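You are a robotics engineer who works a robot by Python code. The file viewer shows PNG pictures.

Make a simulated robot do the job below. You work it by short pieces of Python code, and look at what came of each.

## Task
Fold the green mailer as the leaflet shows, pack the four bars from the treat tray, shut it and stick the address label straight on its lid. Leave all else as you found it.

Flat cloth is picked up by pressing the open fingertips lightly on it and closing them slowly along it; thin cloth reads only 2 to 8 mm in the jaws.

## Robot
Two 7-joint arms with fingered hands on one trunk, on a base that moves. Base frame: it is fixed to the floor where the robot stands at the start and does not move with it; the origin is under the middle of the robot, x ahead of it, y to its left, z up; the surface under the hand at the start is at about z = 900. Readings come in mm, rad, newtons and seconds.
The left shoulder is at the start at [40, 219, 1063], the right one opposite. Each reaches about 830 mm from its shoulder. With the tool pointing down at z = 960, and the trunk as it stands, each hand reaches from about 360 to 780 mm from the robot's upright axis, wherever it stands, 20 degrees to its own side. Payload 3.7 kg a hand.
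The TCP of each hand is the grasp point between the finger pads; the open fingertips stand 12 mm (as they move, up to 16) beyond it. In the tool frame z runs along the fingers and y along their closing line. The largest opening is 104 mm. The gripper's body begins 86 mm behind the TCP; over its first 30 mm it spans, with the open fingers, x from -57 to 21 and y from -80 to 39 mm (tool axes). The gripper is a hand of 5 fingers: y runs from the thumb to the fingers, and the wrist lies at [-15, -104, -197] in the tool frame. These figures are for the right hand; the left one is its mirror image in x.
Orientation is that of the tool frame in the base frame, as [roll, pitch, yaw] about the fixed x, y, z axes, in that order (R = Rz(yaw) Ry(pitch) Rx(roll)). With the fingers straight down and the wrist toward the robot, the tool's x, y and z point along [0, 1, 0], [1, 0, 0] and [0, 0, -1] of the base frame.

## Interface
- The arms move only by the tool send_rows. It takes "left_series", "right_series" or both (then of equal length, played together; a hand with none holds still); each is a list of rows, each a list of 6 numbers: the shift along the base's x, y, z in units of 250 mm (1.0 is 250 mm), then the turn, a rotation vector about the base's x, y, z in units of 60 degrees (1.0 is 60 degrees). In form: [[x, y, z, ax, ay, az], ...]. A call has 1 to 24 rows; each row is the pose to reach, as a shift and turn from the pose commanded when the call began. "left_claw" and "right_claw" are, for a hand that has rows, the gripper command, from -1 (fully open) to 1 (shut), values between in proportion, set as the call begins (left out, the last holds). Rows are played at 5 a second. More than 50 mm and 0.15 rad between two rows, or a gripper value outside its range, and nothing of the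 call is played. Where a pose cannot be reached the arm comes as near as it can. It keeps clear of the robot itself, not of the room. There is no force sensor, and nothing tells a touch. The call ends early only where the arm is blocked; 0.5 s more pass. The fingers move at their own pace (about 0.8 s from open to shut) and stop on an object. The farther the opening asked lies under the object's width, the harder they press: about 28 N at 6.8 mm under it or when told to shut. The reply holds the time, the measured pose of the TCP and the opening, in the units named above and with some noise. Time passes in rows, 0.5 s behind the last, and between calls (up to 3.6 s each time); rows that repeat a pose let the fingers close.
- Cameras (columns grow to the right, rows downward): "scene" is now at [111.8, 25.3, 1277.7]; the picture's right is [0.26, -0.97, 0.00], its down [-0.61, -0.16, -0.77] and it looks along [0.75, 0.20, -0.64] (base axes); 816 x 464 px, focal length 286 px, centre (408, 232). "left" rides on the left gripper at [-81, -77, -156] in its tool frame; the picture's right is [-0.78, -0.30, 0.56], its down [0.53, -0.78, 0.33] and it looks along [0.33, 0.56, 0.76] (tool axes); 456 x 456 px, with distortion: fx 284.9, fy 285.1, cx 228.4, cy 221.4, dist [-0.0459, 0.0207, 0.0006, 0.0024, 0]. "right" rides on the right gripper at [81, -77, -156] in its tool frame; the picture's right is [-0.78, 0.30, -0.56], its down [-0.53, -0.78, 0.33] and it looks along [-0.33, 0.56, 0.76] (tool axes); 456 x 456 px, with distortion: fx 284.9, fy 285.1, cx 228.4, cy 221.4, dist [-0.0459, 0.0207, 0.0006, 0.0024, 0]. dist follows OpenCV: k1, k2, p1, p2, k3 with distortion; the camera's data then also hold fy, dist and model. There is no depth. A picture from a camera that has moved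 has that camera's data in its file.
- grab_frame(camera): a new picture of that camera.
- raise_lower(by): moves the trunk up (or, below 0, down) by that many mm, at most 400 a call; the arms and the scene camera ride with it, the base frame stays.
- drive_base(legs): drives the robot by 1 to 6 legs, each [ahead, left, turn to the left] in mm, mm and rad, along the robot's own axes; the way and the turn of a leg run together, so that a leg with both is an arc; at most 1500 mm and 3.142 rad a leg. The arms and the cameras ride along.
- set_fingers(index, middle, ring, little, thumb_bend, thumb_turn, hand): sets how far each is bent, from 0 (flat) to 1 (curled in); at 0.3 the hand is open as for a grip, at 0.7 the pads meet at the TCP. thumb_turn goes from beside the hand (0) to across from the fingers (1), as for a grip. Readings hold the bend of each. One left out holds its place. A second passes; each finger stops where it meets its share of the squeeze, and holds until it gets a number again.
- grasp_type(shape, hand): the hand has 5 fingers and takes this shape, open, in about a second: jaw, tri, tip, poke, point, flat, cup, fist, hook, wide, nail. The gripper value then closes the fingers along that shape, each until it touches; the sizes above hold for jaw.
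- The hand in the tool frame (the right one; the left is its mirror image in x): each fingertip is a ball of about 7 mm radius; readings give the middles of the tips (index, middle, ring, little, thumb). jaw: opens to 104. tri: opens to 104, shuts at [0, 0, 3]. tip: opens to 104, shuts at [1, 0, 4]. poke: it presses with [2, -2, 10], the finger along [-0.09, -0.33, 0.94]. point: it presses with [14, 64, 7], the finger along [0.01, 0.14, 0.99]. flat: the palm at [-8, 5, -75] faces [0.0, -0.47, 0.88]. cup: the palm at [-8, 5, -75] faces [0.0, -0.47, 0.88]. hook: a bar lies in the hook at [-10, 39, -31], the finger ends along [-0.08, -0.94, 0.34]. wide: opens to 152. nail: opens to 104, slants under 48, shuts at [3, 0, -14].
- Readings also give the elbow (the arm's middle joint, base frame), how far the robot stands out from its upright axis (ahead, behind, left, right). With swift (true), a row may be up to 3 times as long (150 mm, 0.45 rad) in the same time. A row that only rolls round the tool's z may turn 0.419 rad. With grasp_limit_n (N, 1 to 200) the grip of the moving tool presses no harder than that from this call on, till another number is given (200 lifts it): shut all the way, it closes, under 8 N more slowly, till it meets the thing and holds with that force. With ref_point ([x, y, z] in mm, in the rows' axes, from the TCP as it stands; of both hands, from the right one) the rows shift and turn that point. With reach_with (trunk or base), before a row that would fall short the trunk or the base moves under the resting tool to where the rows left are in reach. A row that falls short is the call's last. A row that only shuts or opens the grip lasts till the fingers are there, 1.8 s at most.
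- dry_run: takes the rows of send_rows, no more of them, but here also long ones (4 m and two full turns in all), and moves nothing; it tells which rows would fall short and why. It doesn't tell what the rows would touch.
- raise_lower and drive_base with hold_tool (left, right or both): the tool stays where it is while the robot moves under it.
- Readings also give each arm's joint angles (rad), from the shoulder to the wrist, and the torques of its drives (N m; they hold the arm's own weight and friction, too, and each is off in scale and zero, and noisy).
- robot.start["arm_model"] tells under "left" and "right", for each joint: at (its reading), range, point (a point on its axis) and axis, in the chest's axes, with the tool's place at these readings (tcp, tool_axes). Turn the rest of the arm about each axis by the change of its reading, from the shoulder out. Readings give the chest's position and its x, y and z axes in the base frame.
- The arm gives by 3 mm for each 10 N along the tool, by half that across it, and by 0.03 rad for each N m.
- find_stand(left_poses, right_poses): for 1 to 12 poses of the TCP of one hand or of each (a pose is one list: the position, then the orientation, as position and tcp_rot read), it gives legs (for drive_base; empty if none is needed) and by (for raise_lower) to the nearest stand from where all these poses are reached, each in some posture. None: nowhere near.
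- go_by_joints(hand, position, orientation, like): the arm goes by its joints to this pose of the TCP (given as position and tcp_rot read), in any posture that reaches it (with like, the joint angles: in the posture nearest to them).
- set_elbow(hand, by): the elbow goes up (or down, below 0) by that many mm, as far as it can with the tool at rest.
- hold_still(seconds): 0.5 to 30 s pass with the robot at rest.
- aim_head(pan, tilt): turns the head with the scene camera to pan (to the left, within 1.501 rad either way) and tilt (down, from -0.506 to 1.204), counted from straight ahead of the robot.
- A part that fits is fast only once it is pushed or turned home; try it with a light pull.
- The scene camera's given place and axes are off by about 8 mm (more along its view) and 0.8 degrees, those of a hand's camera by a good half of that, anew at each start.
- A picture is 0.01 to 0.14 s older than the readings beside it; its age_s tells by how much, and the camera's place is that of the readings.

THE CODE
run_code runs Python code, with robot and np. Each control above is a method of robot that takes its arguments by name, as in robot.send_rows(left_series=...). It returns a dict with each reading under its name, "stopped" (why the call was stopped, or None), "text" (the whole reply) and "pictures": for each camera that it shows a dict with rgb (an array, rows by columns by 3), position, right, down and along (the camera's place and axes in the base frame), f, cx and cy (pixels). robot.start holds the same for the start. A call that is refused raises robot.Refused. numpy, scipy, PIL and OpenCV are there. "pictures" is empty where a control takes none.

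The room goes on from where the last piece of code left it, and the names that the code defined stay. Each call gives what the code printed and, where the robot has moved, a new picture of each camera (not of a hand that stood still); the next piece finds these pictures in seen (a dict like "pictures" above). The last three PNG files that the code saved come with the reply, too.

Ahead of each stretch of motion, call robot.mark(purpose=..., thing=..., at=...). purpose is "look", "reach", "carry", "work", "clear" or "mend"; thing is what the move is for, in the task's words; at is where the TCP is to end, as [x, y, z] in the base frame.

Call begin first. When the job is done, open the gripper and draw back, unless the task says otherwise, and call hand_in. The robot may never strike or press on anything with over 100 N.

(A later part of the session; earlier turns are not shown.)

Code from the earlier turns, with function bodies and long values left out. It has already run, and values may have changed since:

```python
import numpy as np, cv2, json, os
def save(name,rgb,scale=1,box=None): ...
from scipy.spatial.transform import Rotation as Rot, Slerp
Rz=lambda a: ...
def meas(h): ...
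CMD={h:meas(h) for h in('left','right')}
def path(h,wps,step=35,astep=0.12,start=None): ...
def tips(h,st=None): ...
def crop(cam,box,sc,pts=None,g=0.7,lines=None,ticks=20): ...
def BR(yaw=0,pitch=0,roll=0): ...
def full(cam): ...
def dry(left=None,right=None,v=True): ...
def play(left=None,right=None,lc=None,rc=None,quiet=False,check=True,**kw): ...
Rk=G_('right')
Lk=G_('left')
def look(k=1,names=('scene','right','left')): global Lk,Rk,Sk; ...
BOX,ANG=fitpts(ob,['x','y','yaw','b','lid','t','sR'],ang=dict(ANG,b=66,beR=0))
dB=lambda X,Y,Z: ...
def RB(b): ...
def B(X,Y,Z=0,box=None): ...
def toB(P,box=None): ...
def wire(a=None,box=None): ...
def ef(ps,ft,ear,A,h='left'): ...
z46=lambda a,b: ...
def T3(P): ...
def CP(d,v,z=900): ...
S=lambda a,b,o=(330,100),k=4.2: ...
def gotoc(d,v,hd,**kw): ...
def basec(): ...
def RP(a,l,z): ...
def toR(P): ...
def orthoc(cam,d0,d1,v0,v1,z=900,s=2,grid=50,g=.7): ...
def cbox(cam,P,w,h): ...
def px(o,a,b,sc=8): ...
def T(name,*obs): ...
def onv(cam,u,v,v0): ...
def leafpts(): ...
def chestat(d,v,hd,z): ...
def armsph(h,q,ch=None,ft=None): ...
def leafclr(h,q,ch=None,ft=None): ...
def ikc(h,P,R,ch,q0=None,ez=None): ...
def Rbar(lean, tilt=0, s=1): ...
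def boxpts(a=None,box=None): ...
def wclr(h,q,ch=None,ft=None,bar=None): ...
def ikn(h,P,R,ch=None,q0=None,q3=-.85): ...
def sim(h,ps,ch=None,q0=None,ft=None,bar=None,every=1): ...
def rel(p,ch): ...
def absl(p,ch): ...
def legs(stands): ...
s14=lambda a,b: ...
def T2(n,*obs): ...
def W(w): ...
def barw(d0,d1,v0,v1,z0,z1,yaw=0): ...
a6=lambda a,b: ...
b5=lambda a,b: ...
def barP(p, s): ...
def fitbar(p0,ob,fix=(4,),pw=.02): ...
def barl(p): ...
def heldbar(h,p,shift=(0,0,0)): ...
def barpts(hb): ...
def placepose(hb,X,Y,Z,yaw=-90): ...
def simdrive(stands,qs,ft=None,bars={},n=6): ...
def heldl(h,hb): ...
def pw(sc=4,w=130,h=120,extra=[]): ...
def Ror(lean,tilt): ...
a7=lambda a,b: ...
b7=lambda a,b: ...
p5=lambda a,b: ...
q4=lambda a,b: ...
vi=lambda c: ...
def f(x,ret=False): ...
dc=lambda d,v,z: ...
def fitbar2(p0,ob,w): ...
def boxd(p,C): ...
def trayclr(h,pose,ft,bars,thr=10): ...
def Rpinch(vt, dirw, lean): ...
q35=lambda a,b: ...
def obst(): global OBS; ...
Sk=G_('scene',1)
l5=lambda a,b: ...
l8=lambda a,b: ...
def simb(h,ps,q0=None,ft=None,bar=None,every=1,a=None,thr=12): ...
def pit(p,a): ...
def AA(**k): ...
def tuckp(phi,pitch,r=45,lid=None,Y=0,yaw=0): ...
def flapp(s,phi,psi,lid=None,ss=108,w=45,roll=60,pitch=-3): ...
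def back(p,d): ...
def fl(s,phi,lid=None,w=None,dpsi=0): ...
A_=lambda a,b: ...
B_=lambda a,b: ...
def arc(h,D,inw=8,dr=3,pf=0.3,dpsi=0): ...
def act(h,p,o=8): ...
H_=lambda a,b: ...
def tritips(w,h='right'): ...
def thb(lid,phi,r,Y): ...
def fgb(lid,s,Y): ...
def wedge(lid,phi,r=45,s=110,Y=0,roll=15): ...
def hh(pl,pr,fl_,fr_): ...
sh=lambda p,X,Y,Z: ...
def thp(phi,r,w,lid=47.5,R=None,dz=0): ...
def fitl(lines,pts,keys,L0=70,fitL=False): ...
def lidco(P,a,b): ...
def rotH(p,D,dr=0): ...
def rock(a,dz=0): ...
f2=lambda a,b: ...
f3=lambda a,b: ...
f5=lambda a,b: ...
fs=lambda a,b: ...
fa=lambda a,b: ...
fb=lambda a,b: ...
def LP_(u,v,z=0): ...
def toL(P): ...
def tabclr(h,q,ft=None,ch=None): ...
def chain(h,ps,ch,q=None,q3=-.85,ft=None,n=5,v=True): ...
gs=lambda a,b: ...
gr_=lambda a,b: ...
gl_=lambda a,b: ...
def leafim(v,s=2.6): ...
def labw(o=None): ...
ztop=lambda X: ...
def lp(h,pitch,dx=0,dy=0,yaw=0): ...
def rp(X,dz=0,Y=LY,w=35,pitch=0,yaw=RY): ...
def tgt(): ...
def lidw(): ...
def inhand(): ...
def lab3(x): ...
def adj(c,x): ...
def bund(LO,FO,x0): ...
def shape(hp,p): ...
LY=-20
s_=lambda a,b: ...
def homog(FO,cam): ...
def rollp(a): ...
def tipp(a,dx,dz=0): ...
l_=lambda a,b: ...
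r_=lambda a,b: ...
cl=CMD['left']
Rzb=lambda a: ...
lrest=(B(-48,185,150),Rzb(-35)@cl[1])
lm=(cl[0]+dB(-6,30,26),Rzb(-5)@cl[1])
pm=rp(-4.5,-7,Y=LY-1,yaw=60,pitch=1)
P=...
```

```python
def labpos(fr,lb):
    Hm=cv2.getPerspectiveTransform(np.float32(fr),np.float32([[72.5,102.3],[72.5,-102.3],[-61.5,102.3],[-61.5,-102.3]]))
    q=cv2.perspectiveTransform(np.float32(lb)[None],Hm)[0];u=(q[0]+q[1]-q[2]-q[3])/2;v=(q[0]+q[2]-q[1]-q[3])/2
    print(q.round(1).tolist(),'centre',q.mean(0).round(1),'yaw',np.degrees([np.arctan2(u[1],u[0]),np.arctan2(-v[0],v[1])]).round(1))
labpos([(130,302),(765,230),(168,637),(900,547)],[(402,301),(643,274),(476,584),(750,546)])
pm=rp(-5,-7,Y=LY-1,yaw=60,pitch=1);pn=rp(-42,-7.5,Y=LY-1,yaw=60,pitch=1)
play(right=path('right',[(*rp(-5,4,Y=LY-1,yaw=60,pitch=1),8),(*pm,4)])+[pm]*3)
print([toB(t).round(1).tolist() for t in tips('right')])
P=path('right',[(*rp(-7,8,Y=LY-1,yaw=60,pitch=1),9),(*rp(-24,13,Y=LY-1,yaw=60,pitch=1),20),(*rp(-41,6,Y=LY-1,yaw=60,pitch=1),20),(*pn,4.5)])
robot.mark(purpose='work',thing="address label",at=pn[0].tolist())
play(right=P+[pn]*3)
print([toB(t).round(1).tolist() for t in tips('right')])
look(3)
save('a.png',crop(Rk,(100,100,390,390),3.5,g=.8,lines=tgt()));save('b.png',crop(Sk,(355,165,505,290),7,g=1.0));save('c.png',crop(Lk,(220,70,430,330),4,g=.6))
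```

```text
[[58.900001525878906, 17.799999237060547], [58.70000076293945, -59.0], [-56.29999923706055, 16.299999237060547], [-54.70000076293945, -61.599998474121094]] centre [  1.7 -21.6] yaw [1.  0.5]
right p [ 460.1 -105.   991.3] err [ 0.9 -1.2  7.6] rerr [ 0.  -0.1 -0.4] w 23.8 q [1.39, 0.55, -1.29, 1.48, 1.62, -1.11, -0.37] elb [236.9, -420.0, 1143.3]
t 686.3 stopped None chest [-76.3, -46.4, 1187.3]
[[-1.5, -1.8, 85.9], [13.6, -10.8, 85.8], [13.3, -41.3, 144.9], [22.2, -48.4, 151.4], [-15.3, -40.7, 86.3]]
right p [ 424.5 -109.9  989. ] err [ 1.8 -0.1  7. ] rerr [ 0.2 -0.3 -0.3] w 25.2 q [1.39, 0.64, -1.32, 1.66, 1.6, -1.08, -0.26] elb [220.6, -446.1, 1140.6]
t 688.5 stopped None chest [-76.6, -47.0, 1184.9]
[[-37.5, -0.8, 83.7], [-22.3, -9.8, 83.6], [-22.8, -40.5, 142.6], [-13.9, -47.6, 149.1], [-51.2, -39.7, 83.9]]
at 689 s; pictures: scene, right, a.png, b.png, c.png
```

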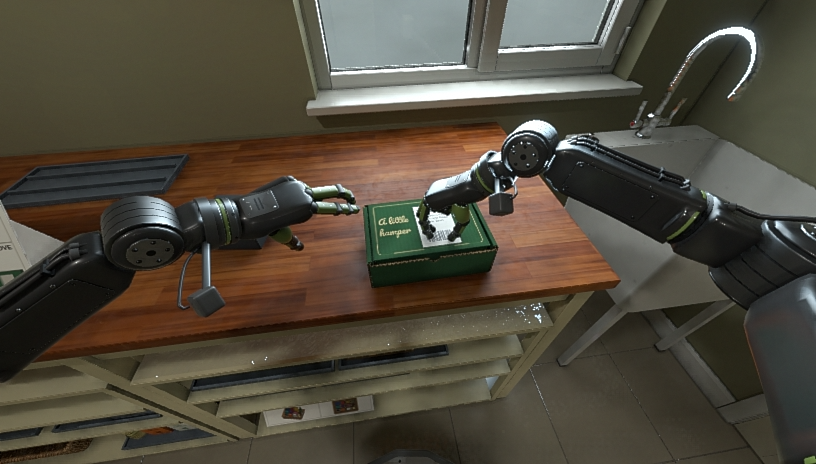

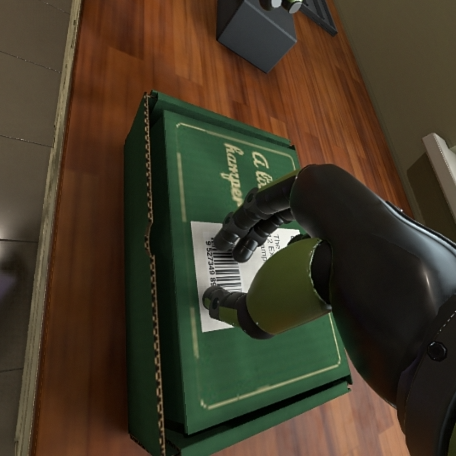

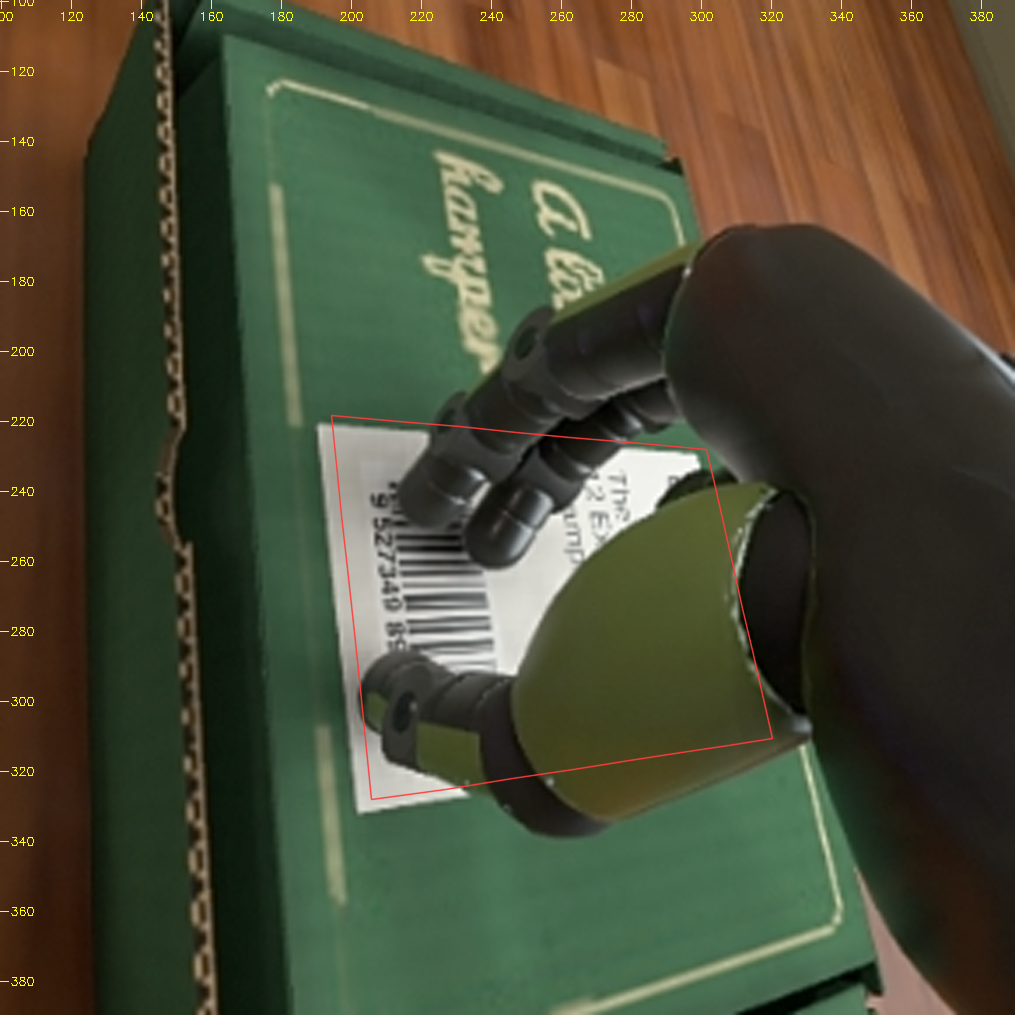

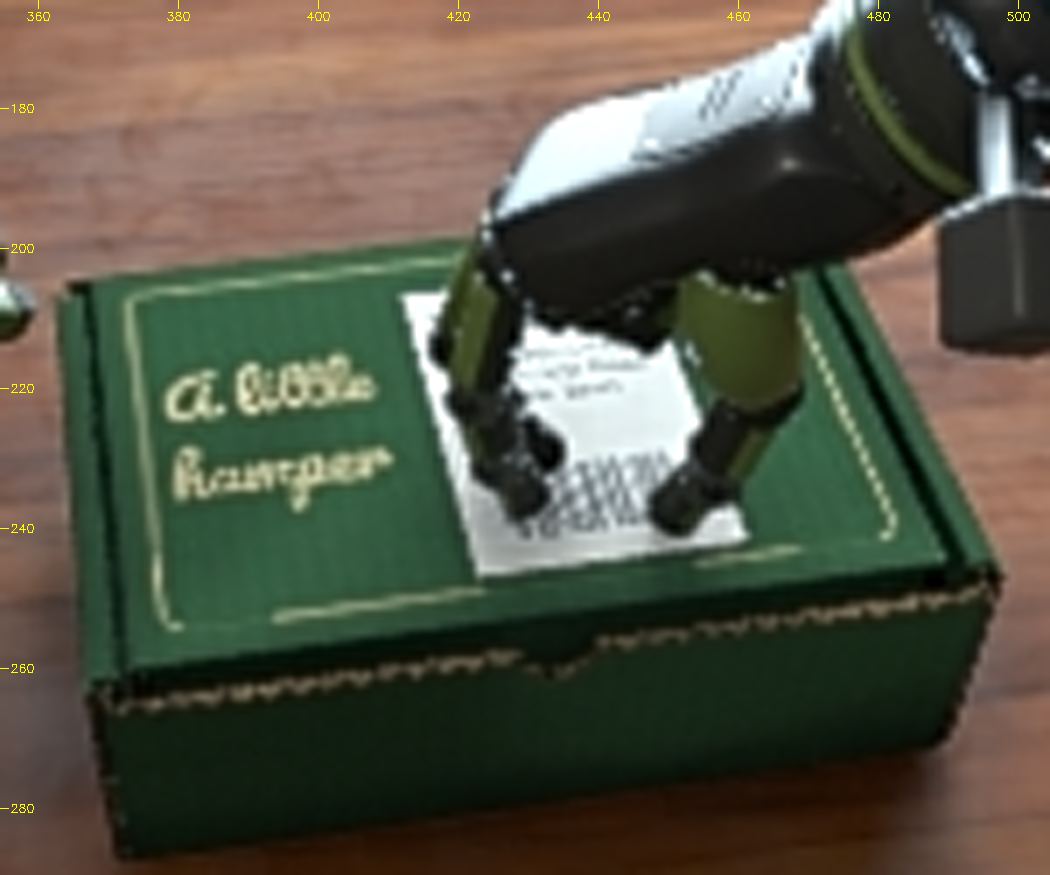

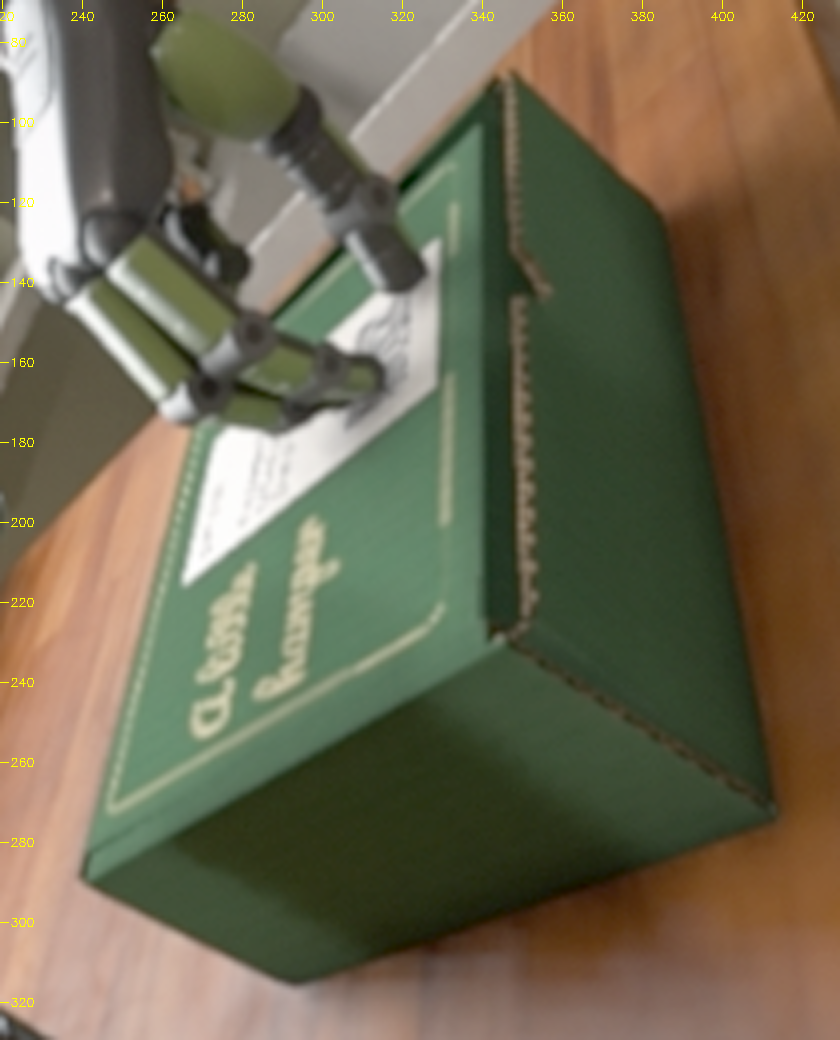

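```python
RA0,SA0=Rk,Sk
P=[rp(-42,-5,Y=LY-1,yaw=60,pitch=1),rp(-42,-2.8,Y=LY-1,yaw=60,pitch=1)]+[rp(x,-2.8,Y=LY-1+(x+42)*.2,yaw=60,pitch=1) for x in(-39.5,-37,-34.5,-32)]
play(right=P)
print([toB(t).round(1).tolist() for t in tips('right')])
look(3)
save('a.png',crop(Rk,(100,100,390,390),3.5,g=.8,lines=tgt()));save('b.png',crop(Sk,(355,165,505,290),7,g=1.0))
```

```text
right p [ 432.5 -107.2  989.4] err [ 0.3 -1.   2.4] rerr [ 0.1  0.1 -0.5] w 25.2 q [1.39, 0.61, -1.31, 1.62, 1.6, -1.09, -0.28] elb [222.0, -439.0, 1139.6]
t 690.2 stopped None chest [-75.0, -46.7, 1184.3]
[[-29.1, 0.5, 84.1], [-15.2, -8.4, 83.8], [-14.2, -39.1, 142.9], [-5.3, -46.2, 149.4], [-41.2, -38.0, 84.0]]
at 690 s; pictures: scene, right, a.png, b.png
```

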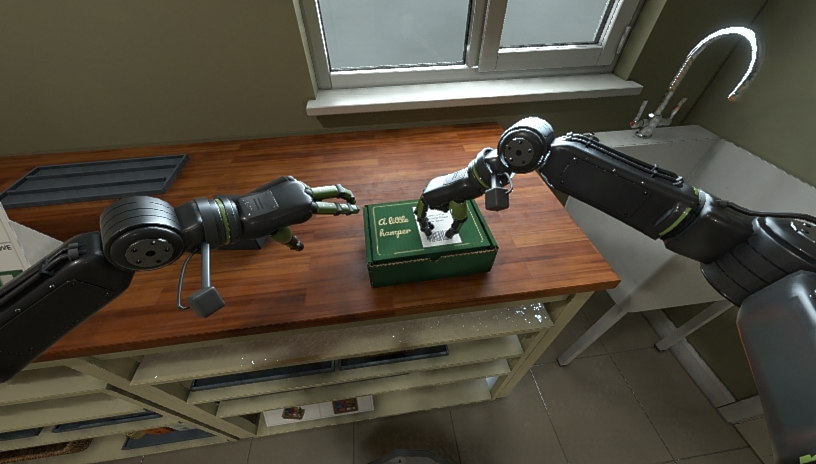

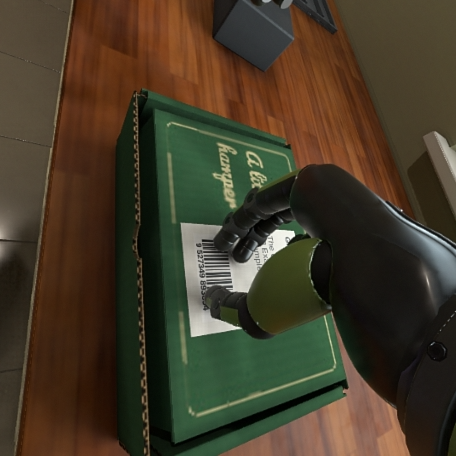

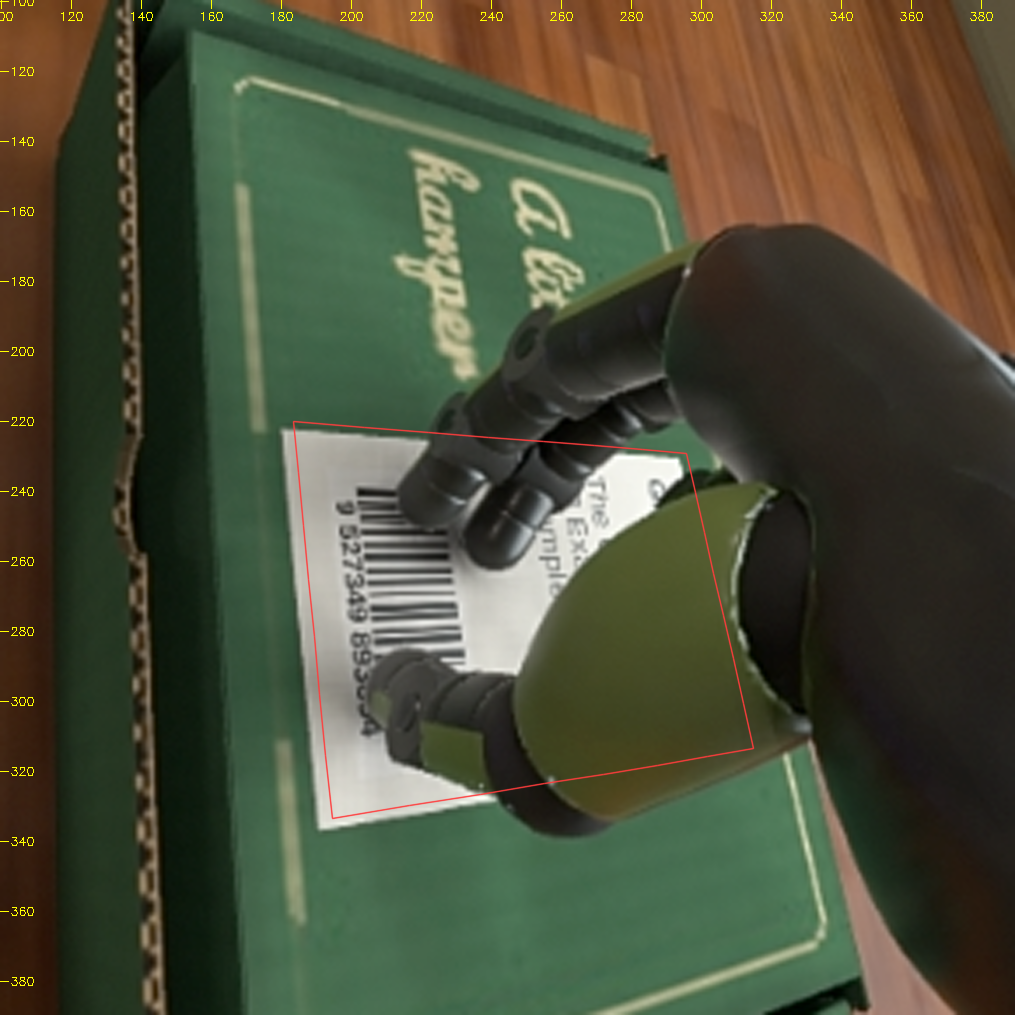

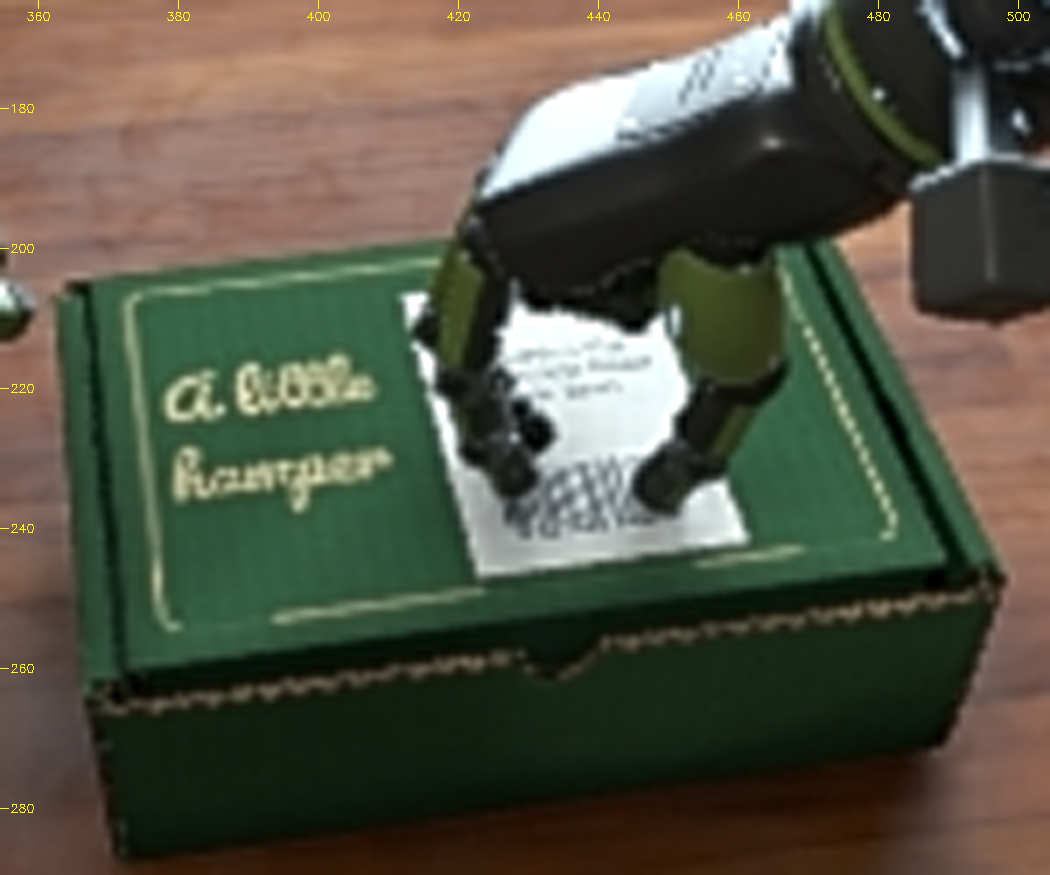

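```python
ps=path('right',[(*rp(-32,22,Y=-19,yaw=60,pitch=1),15),rp(-30,70,Y=-90,yaw=55,pitch=6),rp(-30,110,Y=-200,yaw=50,pitch=10)])
print(len(ps))
try:
    simb('right',ps,None,every=2)
except Exception as e: print('simb',e)
dry(right=ps)
look(2)
save(crop(Sk,(355,165,505,290),7,g=1.0)) if False else None
```

```text
9
[-32. -19.  97.] e0 m0.63(6) sw452 q5,6=1.4,-1.4 elb [-287. -284.  176.]  | middle/lid:9 thumb/lid:9 index/lid:9
[-31. -43. 126.] e0 m0.60(6) sw450 q5,6=1.4,-1.4 elb [-293. -297.  186.]  | 
[-30. -90. 158.] e0 m0.64(6) sw450 q5,6=1.5,-1.4 elb [-316. -329.  207.]  | 
[ -30. -145.  178.] e0 m0.66(6) sw461 q5,6=1.7,-1.3 elb [-341. -354.  224.]  | 
[ -30. -200.  198.] e0 m0.65(6) sw478 q5,6=1.8,-1.4 elb [-362. -371.  240.]  | 
every row is in reach
at 690 s; pictures: scene
```

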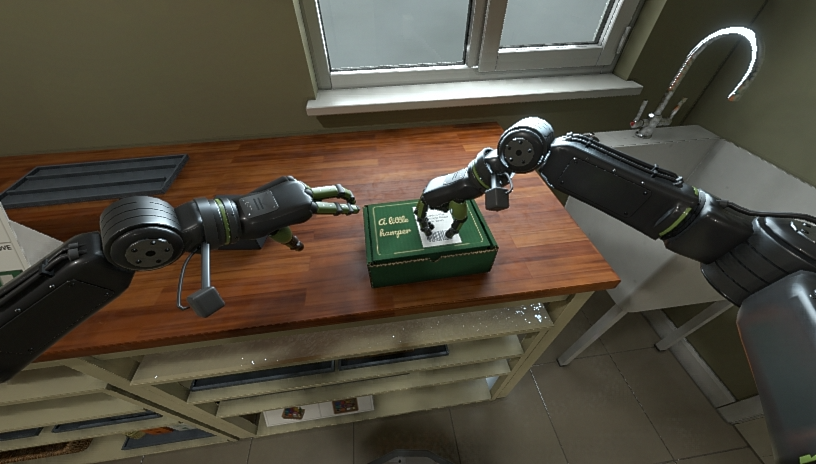

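```python
up=rp(-32,22,Y=-19,yaw=60,pitch=1)
end=rp(-30,110,Y=-200,yaw=50,pitch=10)
robot.mark(purpose='clear',thing='address label',at=[float(v) for v in end[0]])
play(right=path('right',[(*up,13)]),quiet=True)
look(1,('scene','right'))
save('a.png',crop(Sk,(355,165,505,290),7,g=1.0))
save('b.png',crop(Rk,full(Rk),2,g=0.9))
```

```text
at 691 s; pictures: scene, right, a.png, b.png
```

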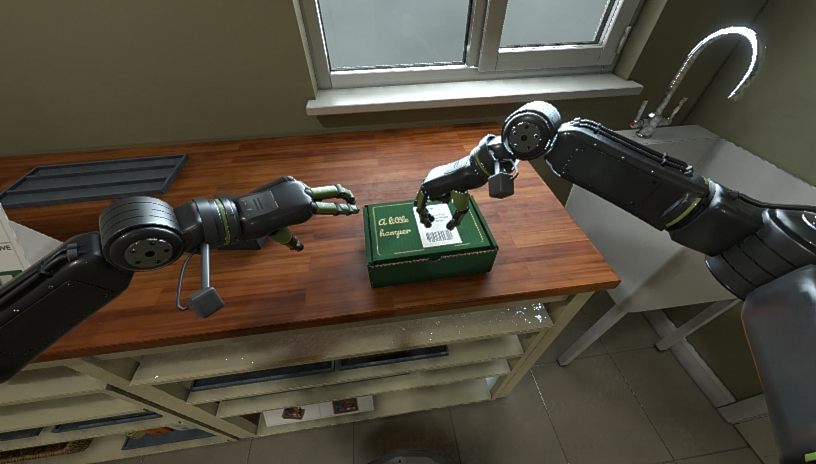

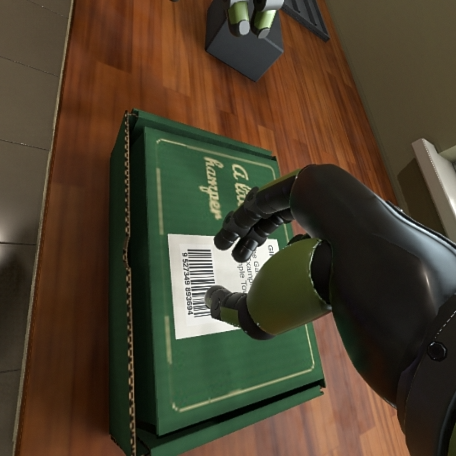

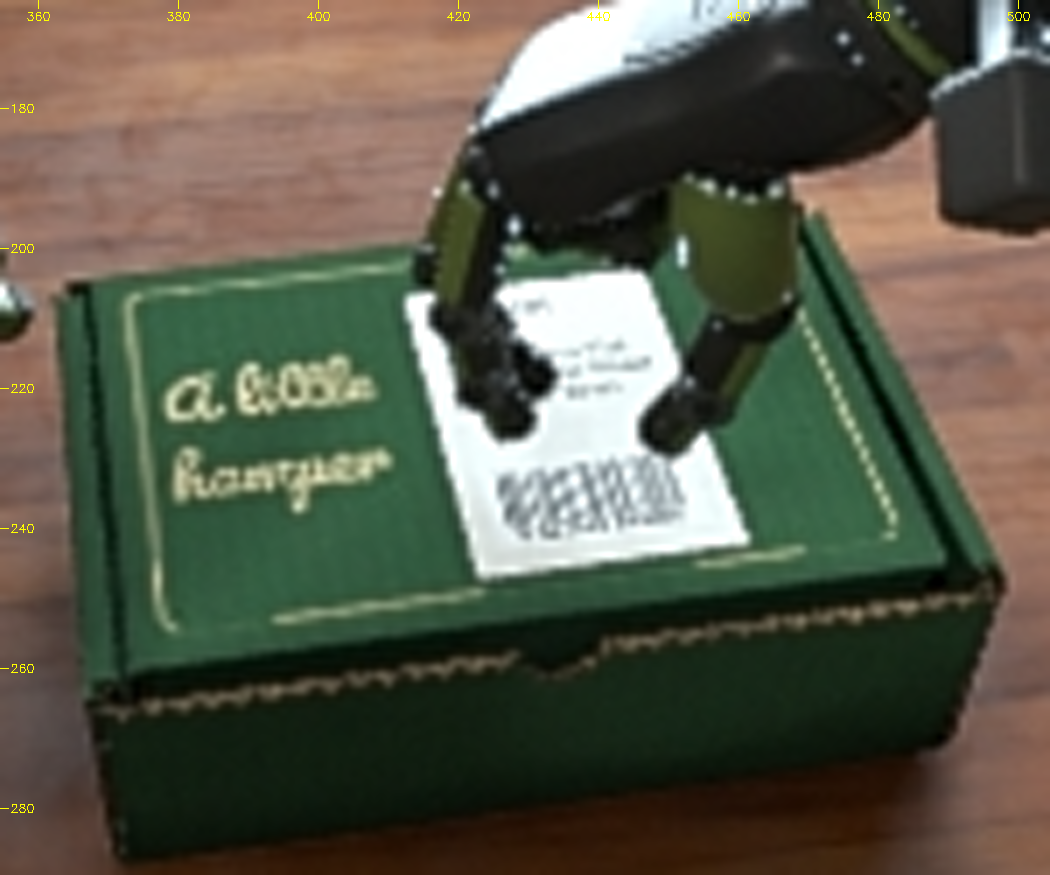

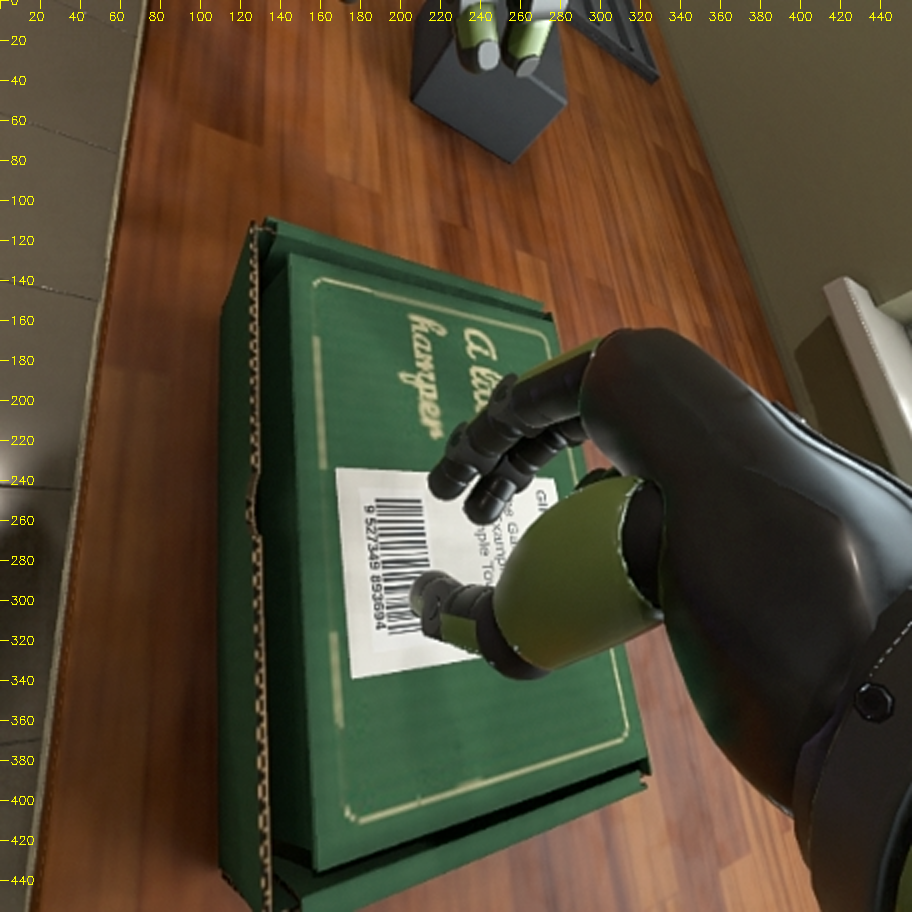

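```python
far=rp(35,-7,Y=LY-1,yaw=60,pitch=1)
ps=path('right',[rp(10,20,Y=LY-1,yaw=60,pitch=1),rp(33,9,Y=LY-1,yaw=60,pitch=1),(*far,6)])
simb('right',ps,None,every=2)
robot.mark(purpose='work',thing='address label',at=[float(v) for v in far[0]])
play(right=ps)
print(toB(meas('right')[0]).round(1),toB(far[0]).round(1))
look(1,('scene','right'))
save('a.png',crop(Sk,(355,165,505,290),7,g=1.0))
```

```text
[-11. -20. 109.] e0 m0.62(6) sw473 q5,6=1.4,-1.4 elb [-274. -273.  187.]  | 
[ 33. -21.  99.] e0 m0.61(6) sw517 q5,6=1.3,-1.4 elb [-254. -240.  187.]  | middle/lid:8 index/lid:9 thumb/lid:10
[ 34. -21.  88.] e0 m0.62(6) sw518 q5,6=1.3,-1.4 elb [-256. -238.  181.]  | middle/lid:-2 index/lid:-2 thumb/lid:-0
[ 35. -21.  83.] e0 m0.62(6) sw518 q5,6=1.3,-1.4 elb [-257. -237.  178.]  | middle/lid:-8 index/lid:-7 thumb/lid:-6
right p [498.4 -97.1 991.9] err [-0.3  0.1  7. ] rerr [-0.  -0.2 -0.5] w 25.9 q [1.43, 0.44, -1.31, 1.26, 1.68, -1.12, -0.49] elb [248.0, -391.0, 1148.1]
t 692.6 stopped None chest [-75.6, -46.4, 1182.7]
[ 34.7 -20.9  89.9] [ 35.  -21.   82.9]
at 693 s; pictures: scene, right, a.png
```

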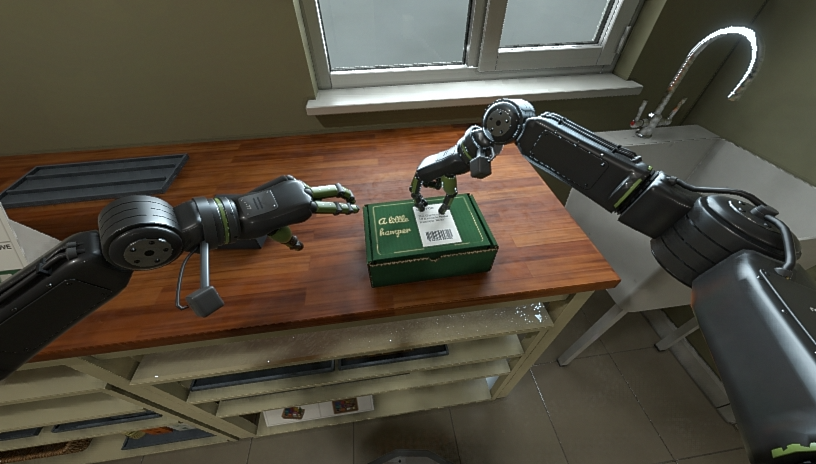

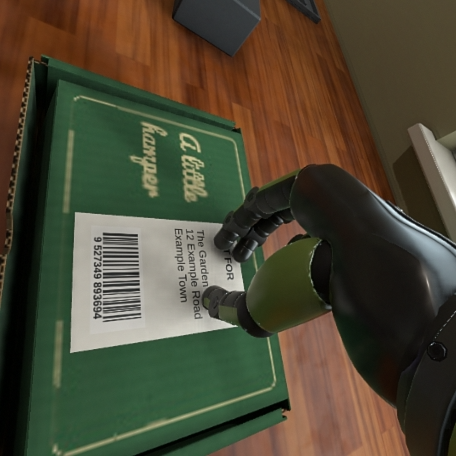

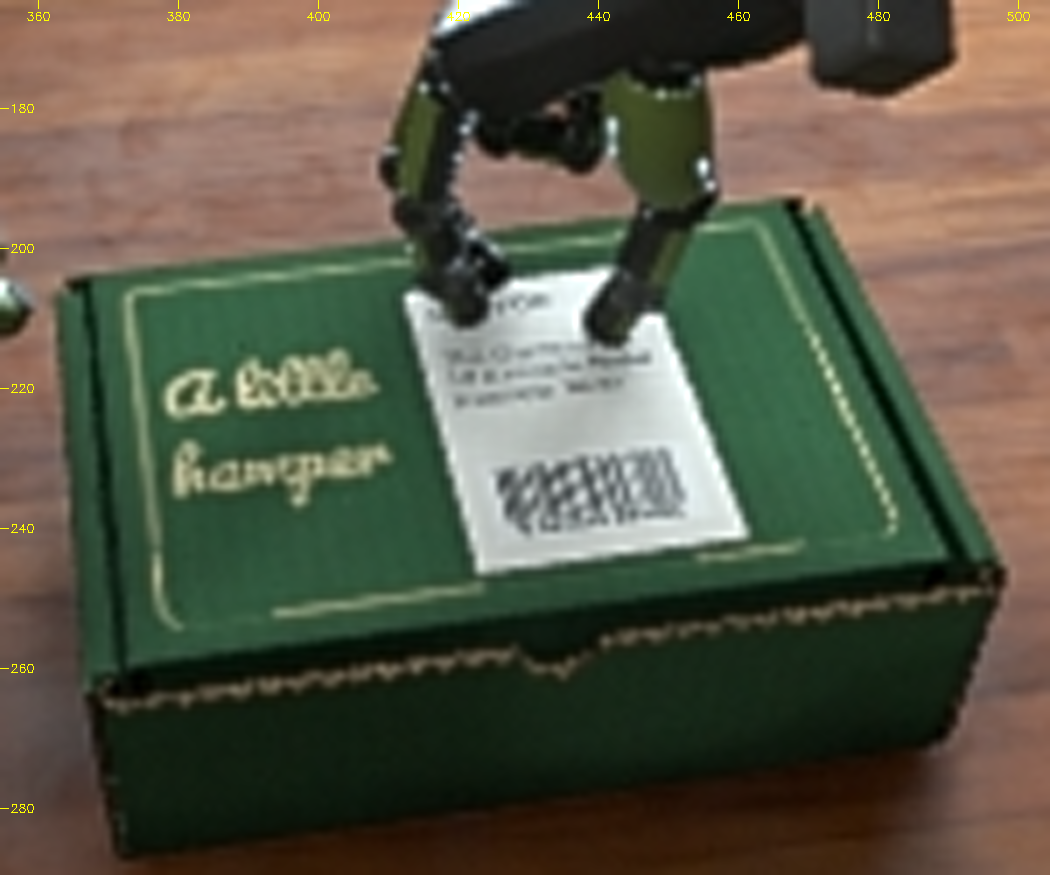

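```python
end=rp(-20,110,Y=-210,yaw=50,pitch=10)
ps1=path('right',[(*rp(35,24,Y=LY-1,yaw=60,pitch=1),16)])
ps2=path('right',[rp(15,70,Y=-90,yaw=55,pitch=6),end],start=ps1[-1])
robot.mark(purpose='clear',thing='address label',at=[float(v) for v in end[0]])
dry(right=ps1+ps2)
play(right=ps1+ps2,rc=-1) if False else None
play(right=ps1,quiet=True)
play(right=ps2,rc=-1)
look(2)
save('a.png',crop(Sk,(355,165,505,290),7,g=1.0))
save('b.png',crop(Rk,full(Rk),2,g=0.9))
save('c.png',crop(Lk,full(Lk),2,g=0.9))
```

```text
every row is in reach
right p [ 474.7 -294.  1098. ] err [-0.3 -0.9 -2.2] rerr [-0.1 -0.1  0. ] w 103.9 q [1.47, 0.93, -1.1, 1.42, 1.9, -1.25, -0.6] elb [156.5, -512.5, 1171.9]
t 696.1 stopped None chest [-74.0, -47.7, 1183.4]
at 696 s; pictures: scene, right, a.png, b.png, c.png
```

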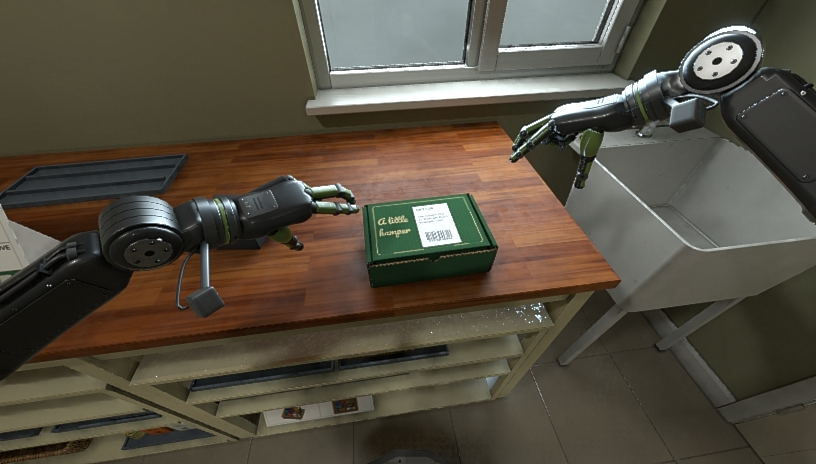

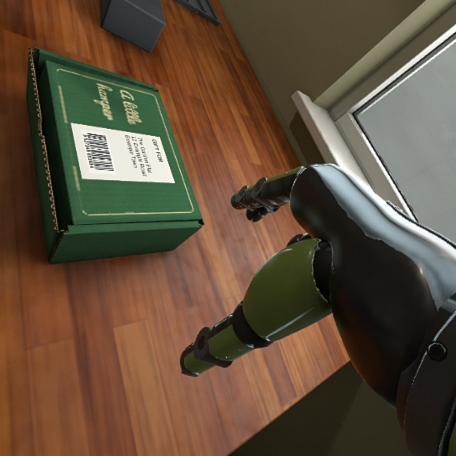

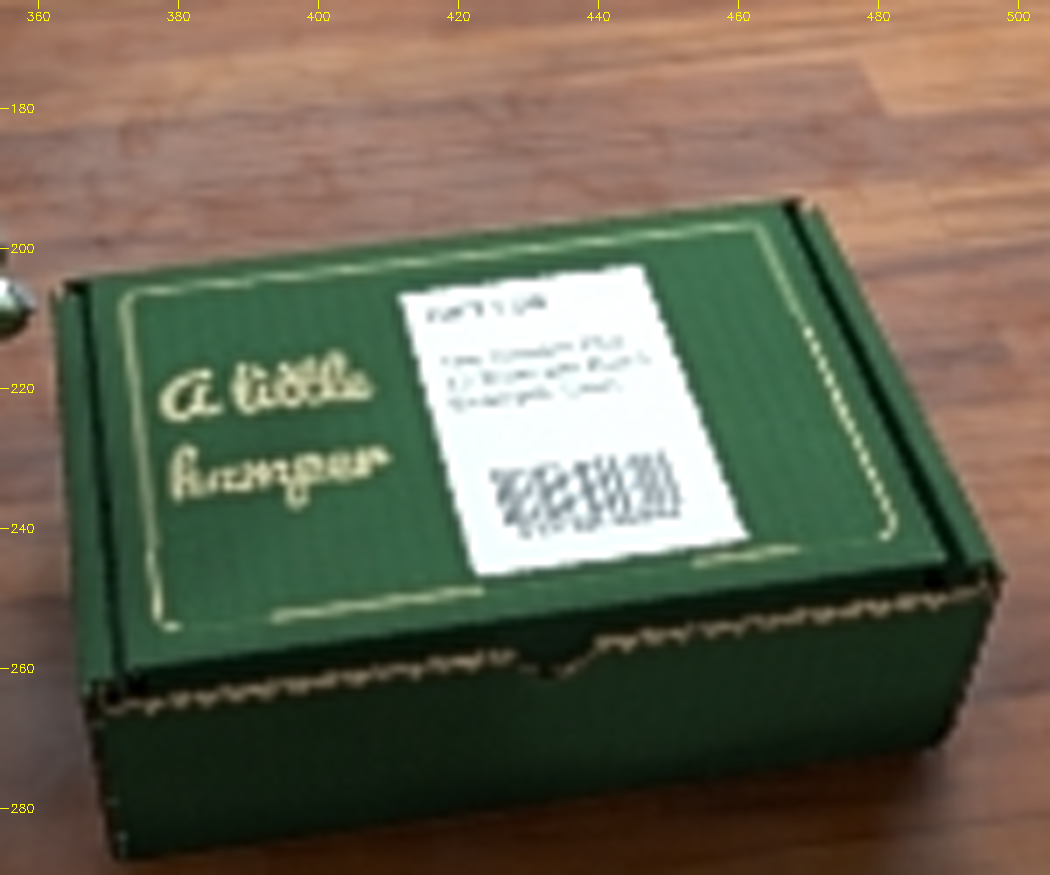

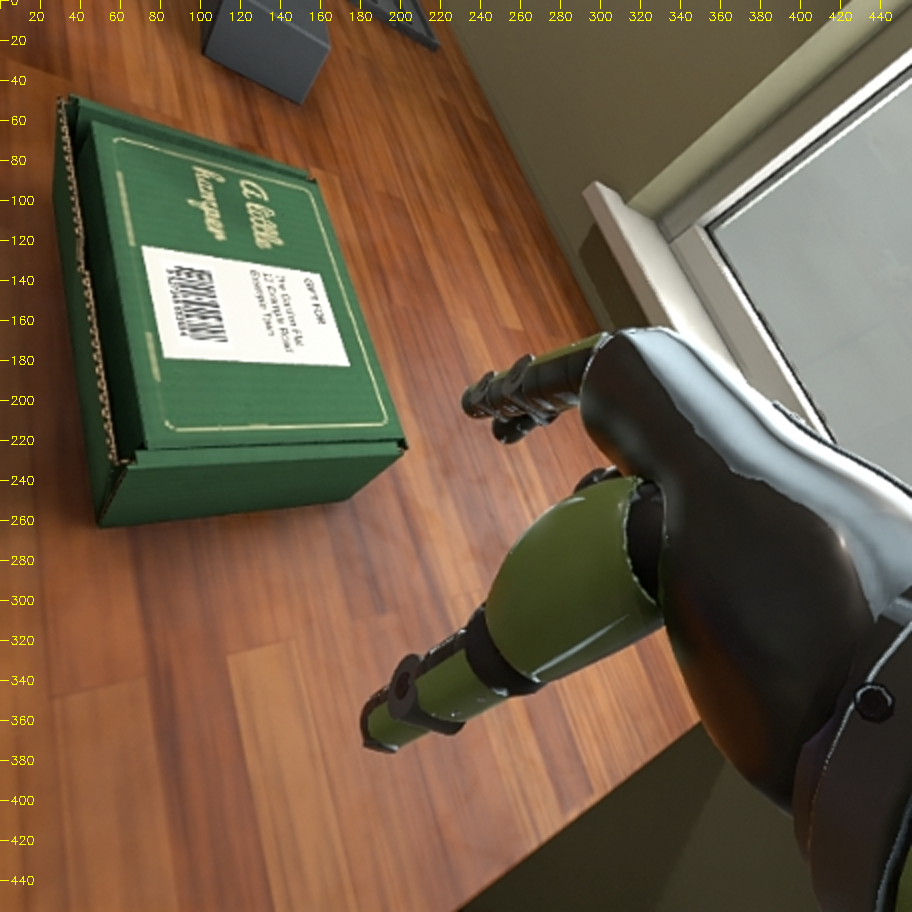

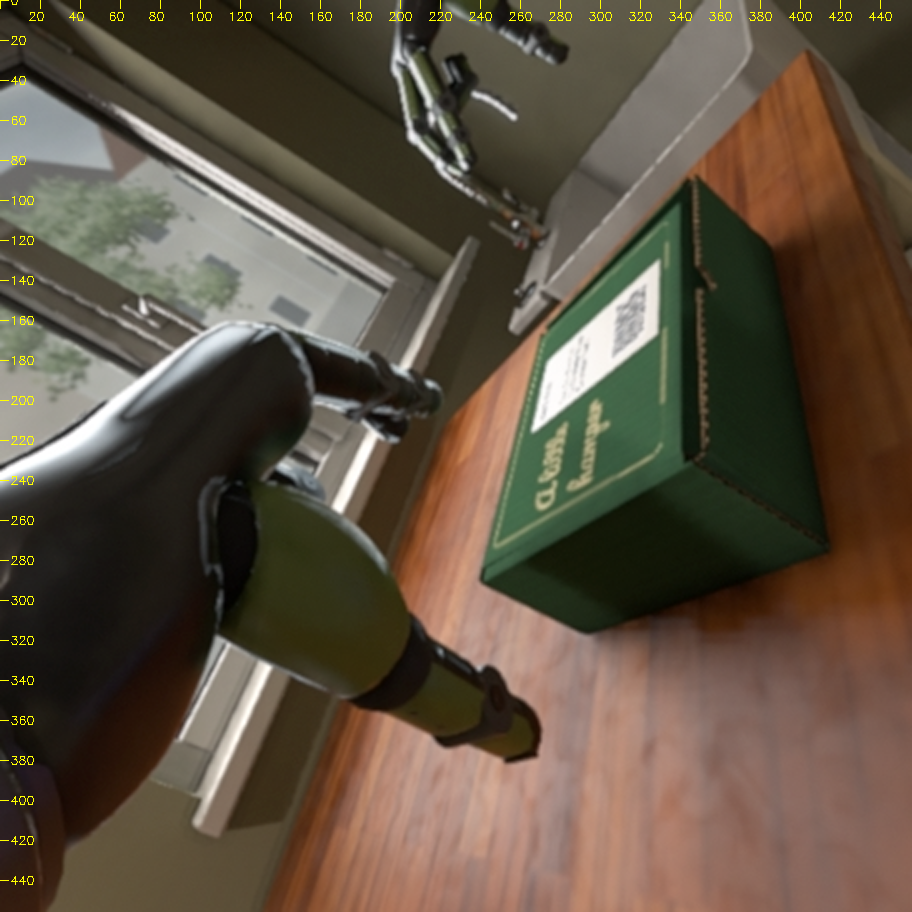

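```python
labpos([(373.0,207.0),(463.0,196.5),(377.3,254.5),(483.0,241.5)],[(411.5,206.8),(446.3,202.5),(422.5,247.0),(461.6,241.4)])
labpos([(155.0,93.5),(193.5,212.0),(56.0,68.5),(81.5,214.5)],[(159.5,136.5),(174.7,182.8),(70.8,122.3),(81.7,178.7)])
save('a.png',crop(Rk,(15,35,215,275),4,g=0.7))
save('b.png',crop(Sk,(0,130,320,330),3,g=0.8))
save('c.png',robot.start['pictures']['scene']['rgb'])
```

```text
[[58.5, 17.600000381469727], [59.29999923706055, -60.70000076293945], [-56.79999923706055, 14.600000381469727], [-54.900001525878906, -62.29999923706055]] centre [  1.5 -22.7] yaw [1.2 1. ]
[[56.900001525878906, 17.0], [58.099998474121094, -58.900001525878906], [-55.70000076293945, 17.600000381469727], [-55.099998474121094, -59.5]] centre [  1.  -20.9] yaw [-0.   0.7]
at 696 s; pictures: a.png, b.png, c.png
```

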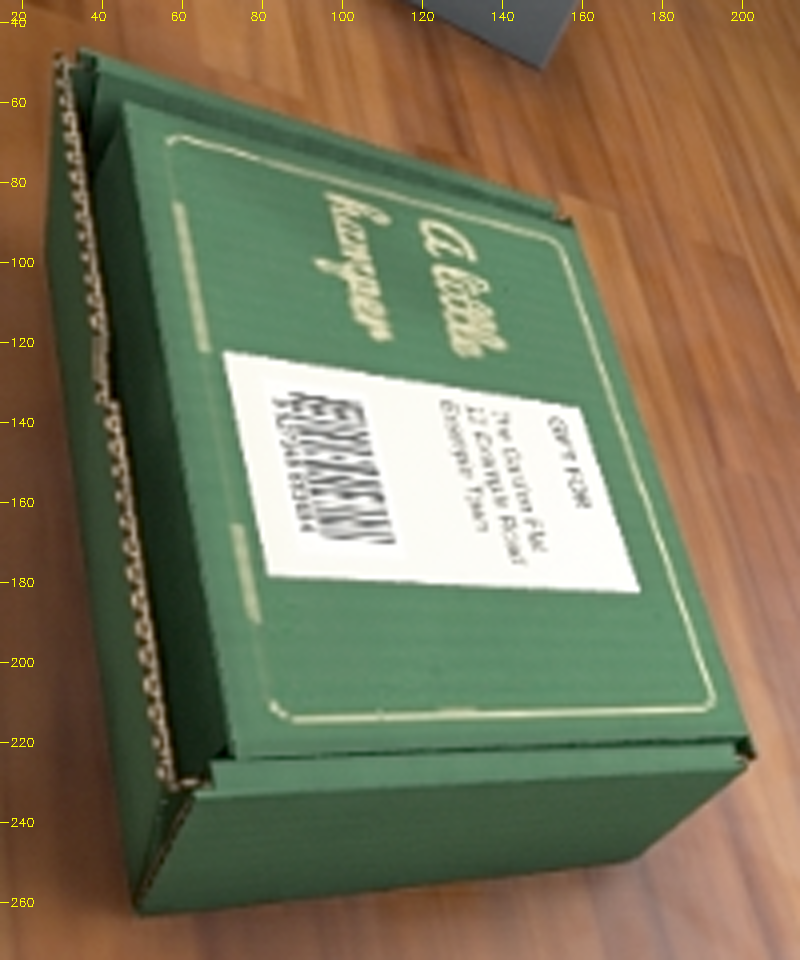

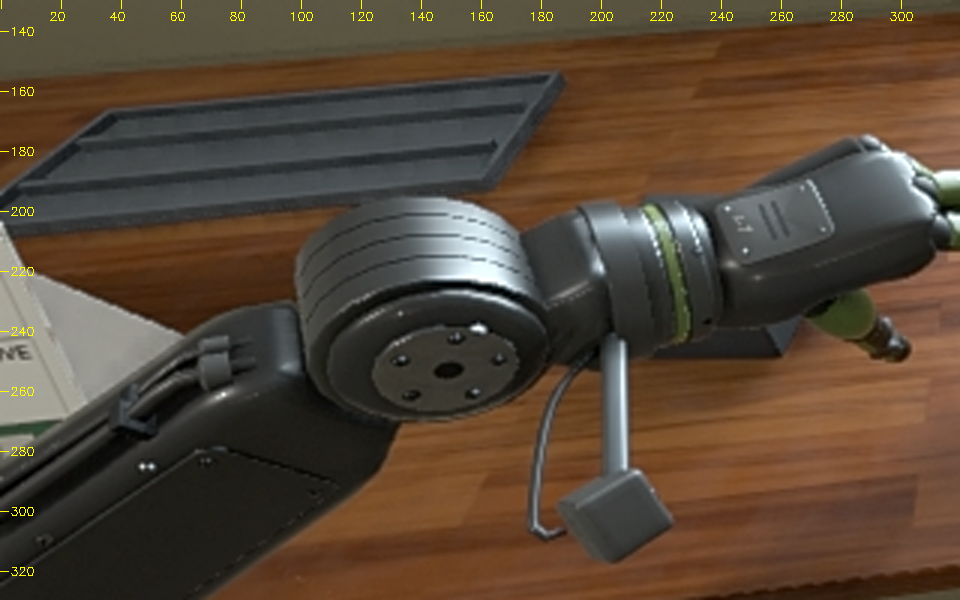

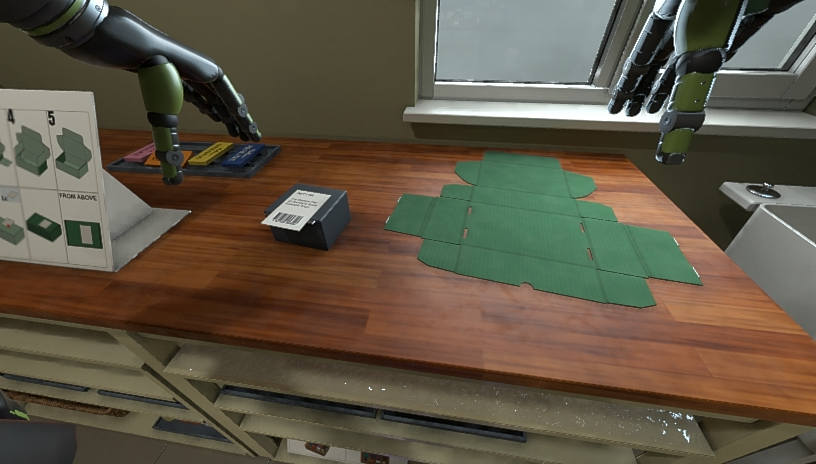

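Request:
hand_in()

```text
Handed in.
```

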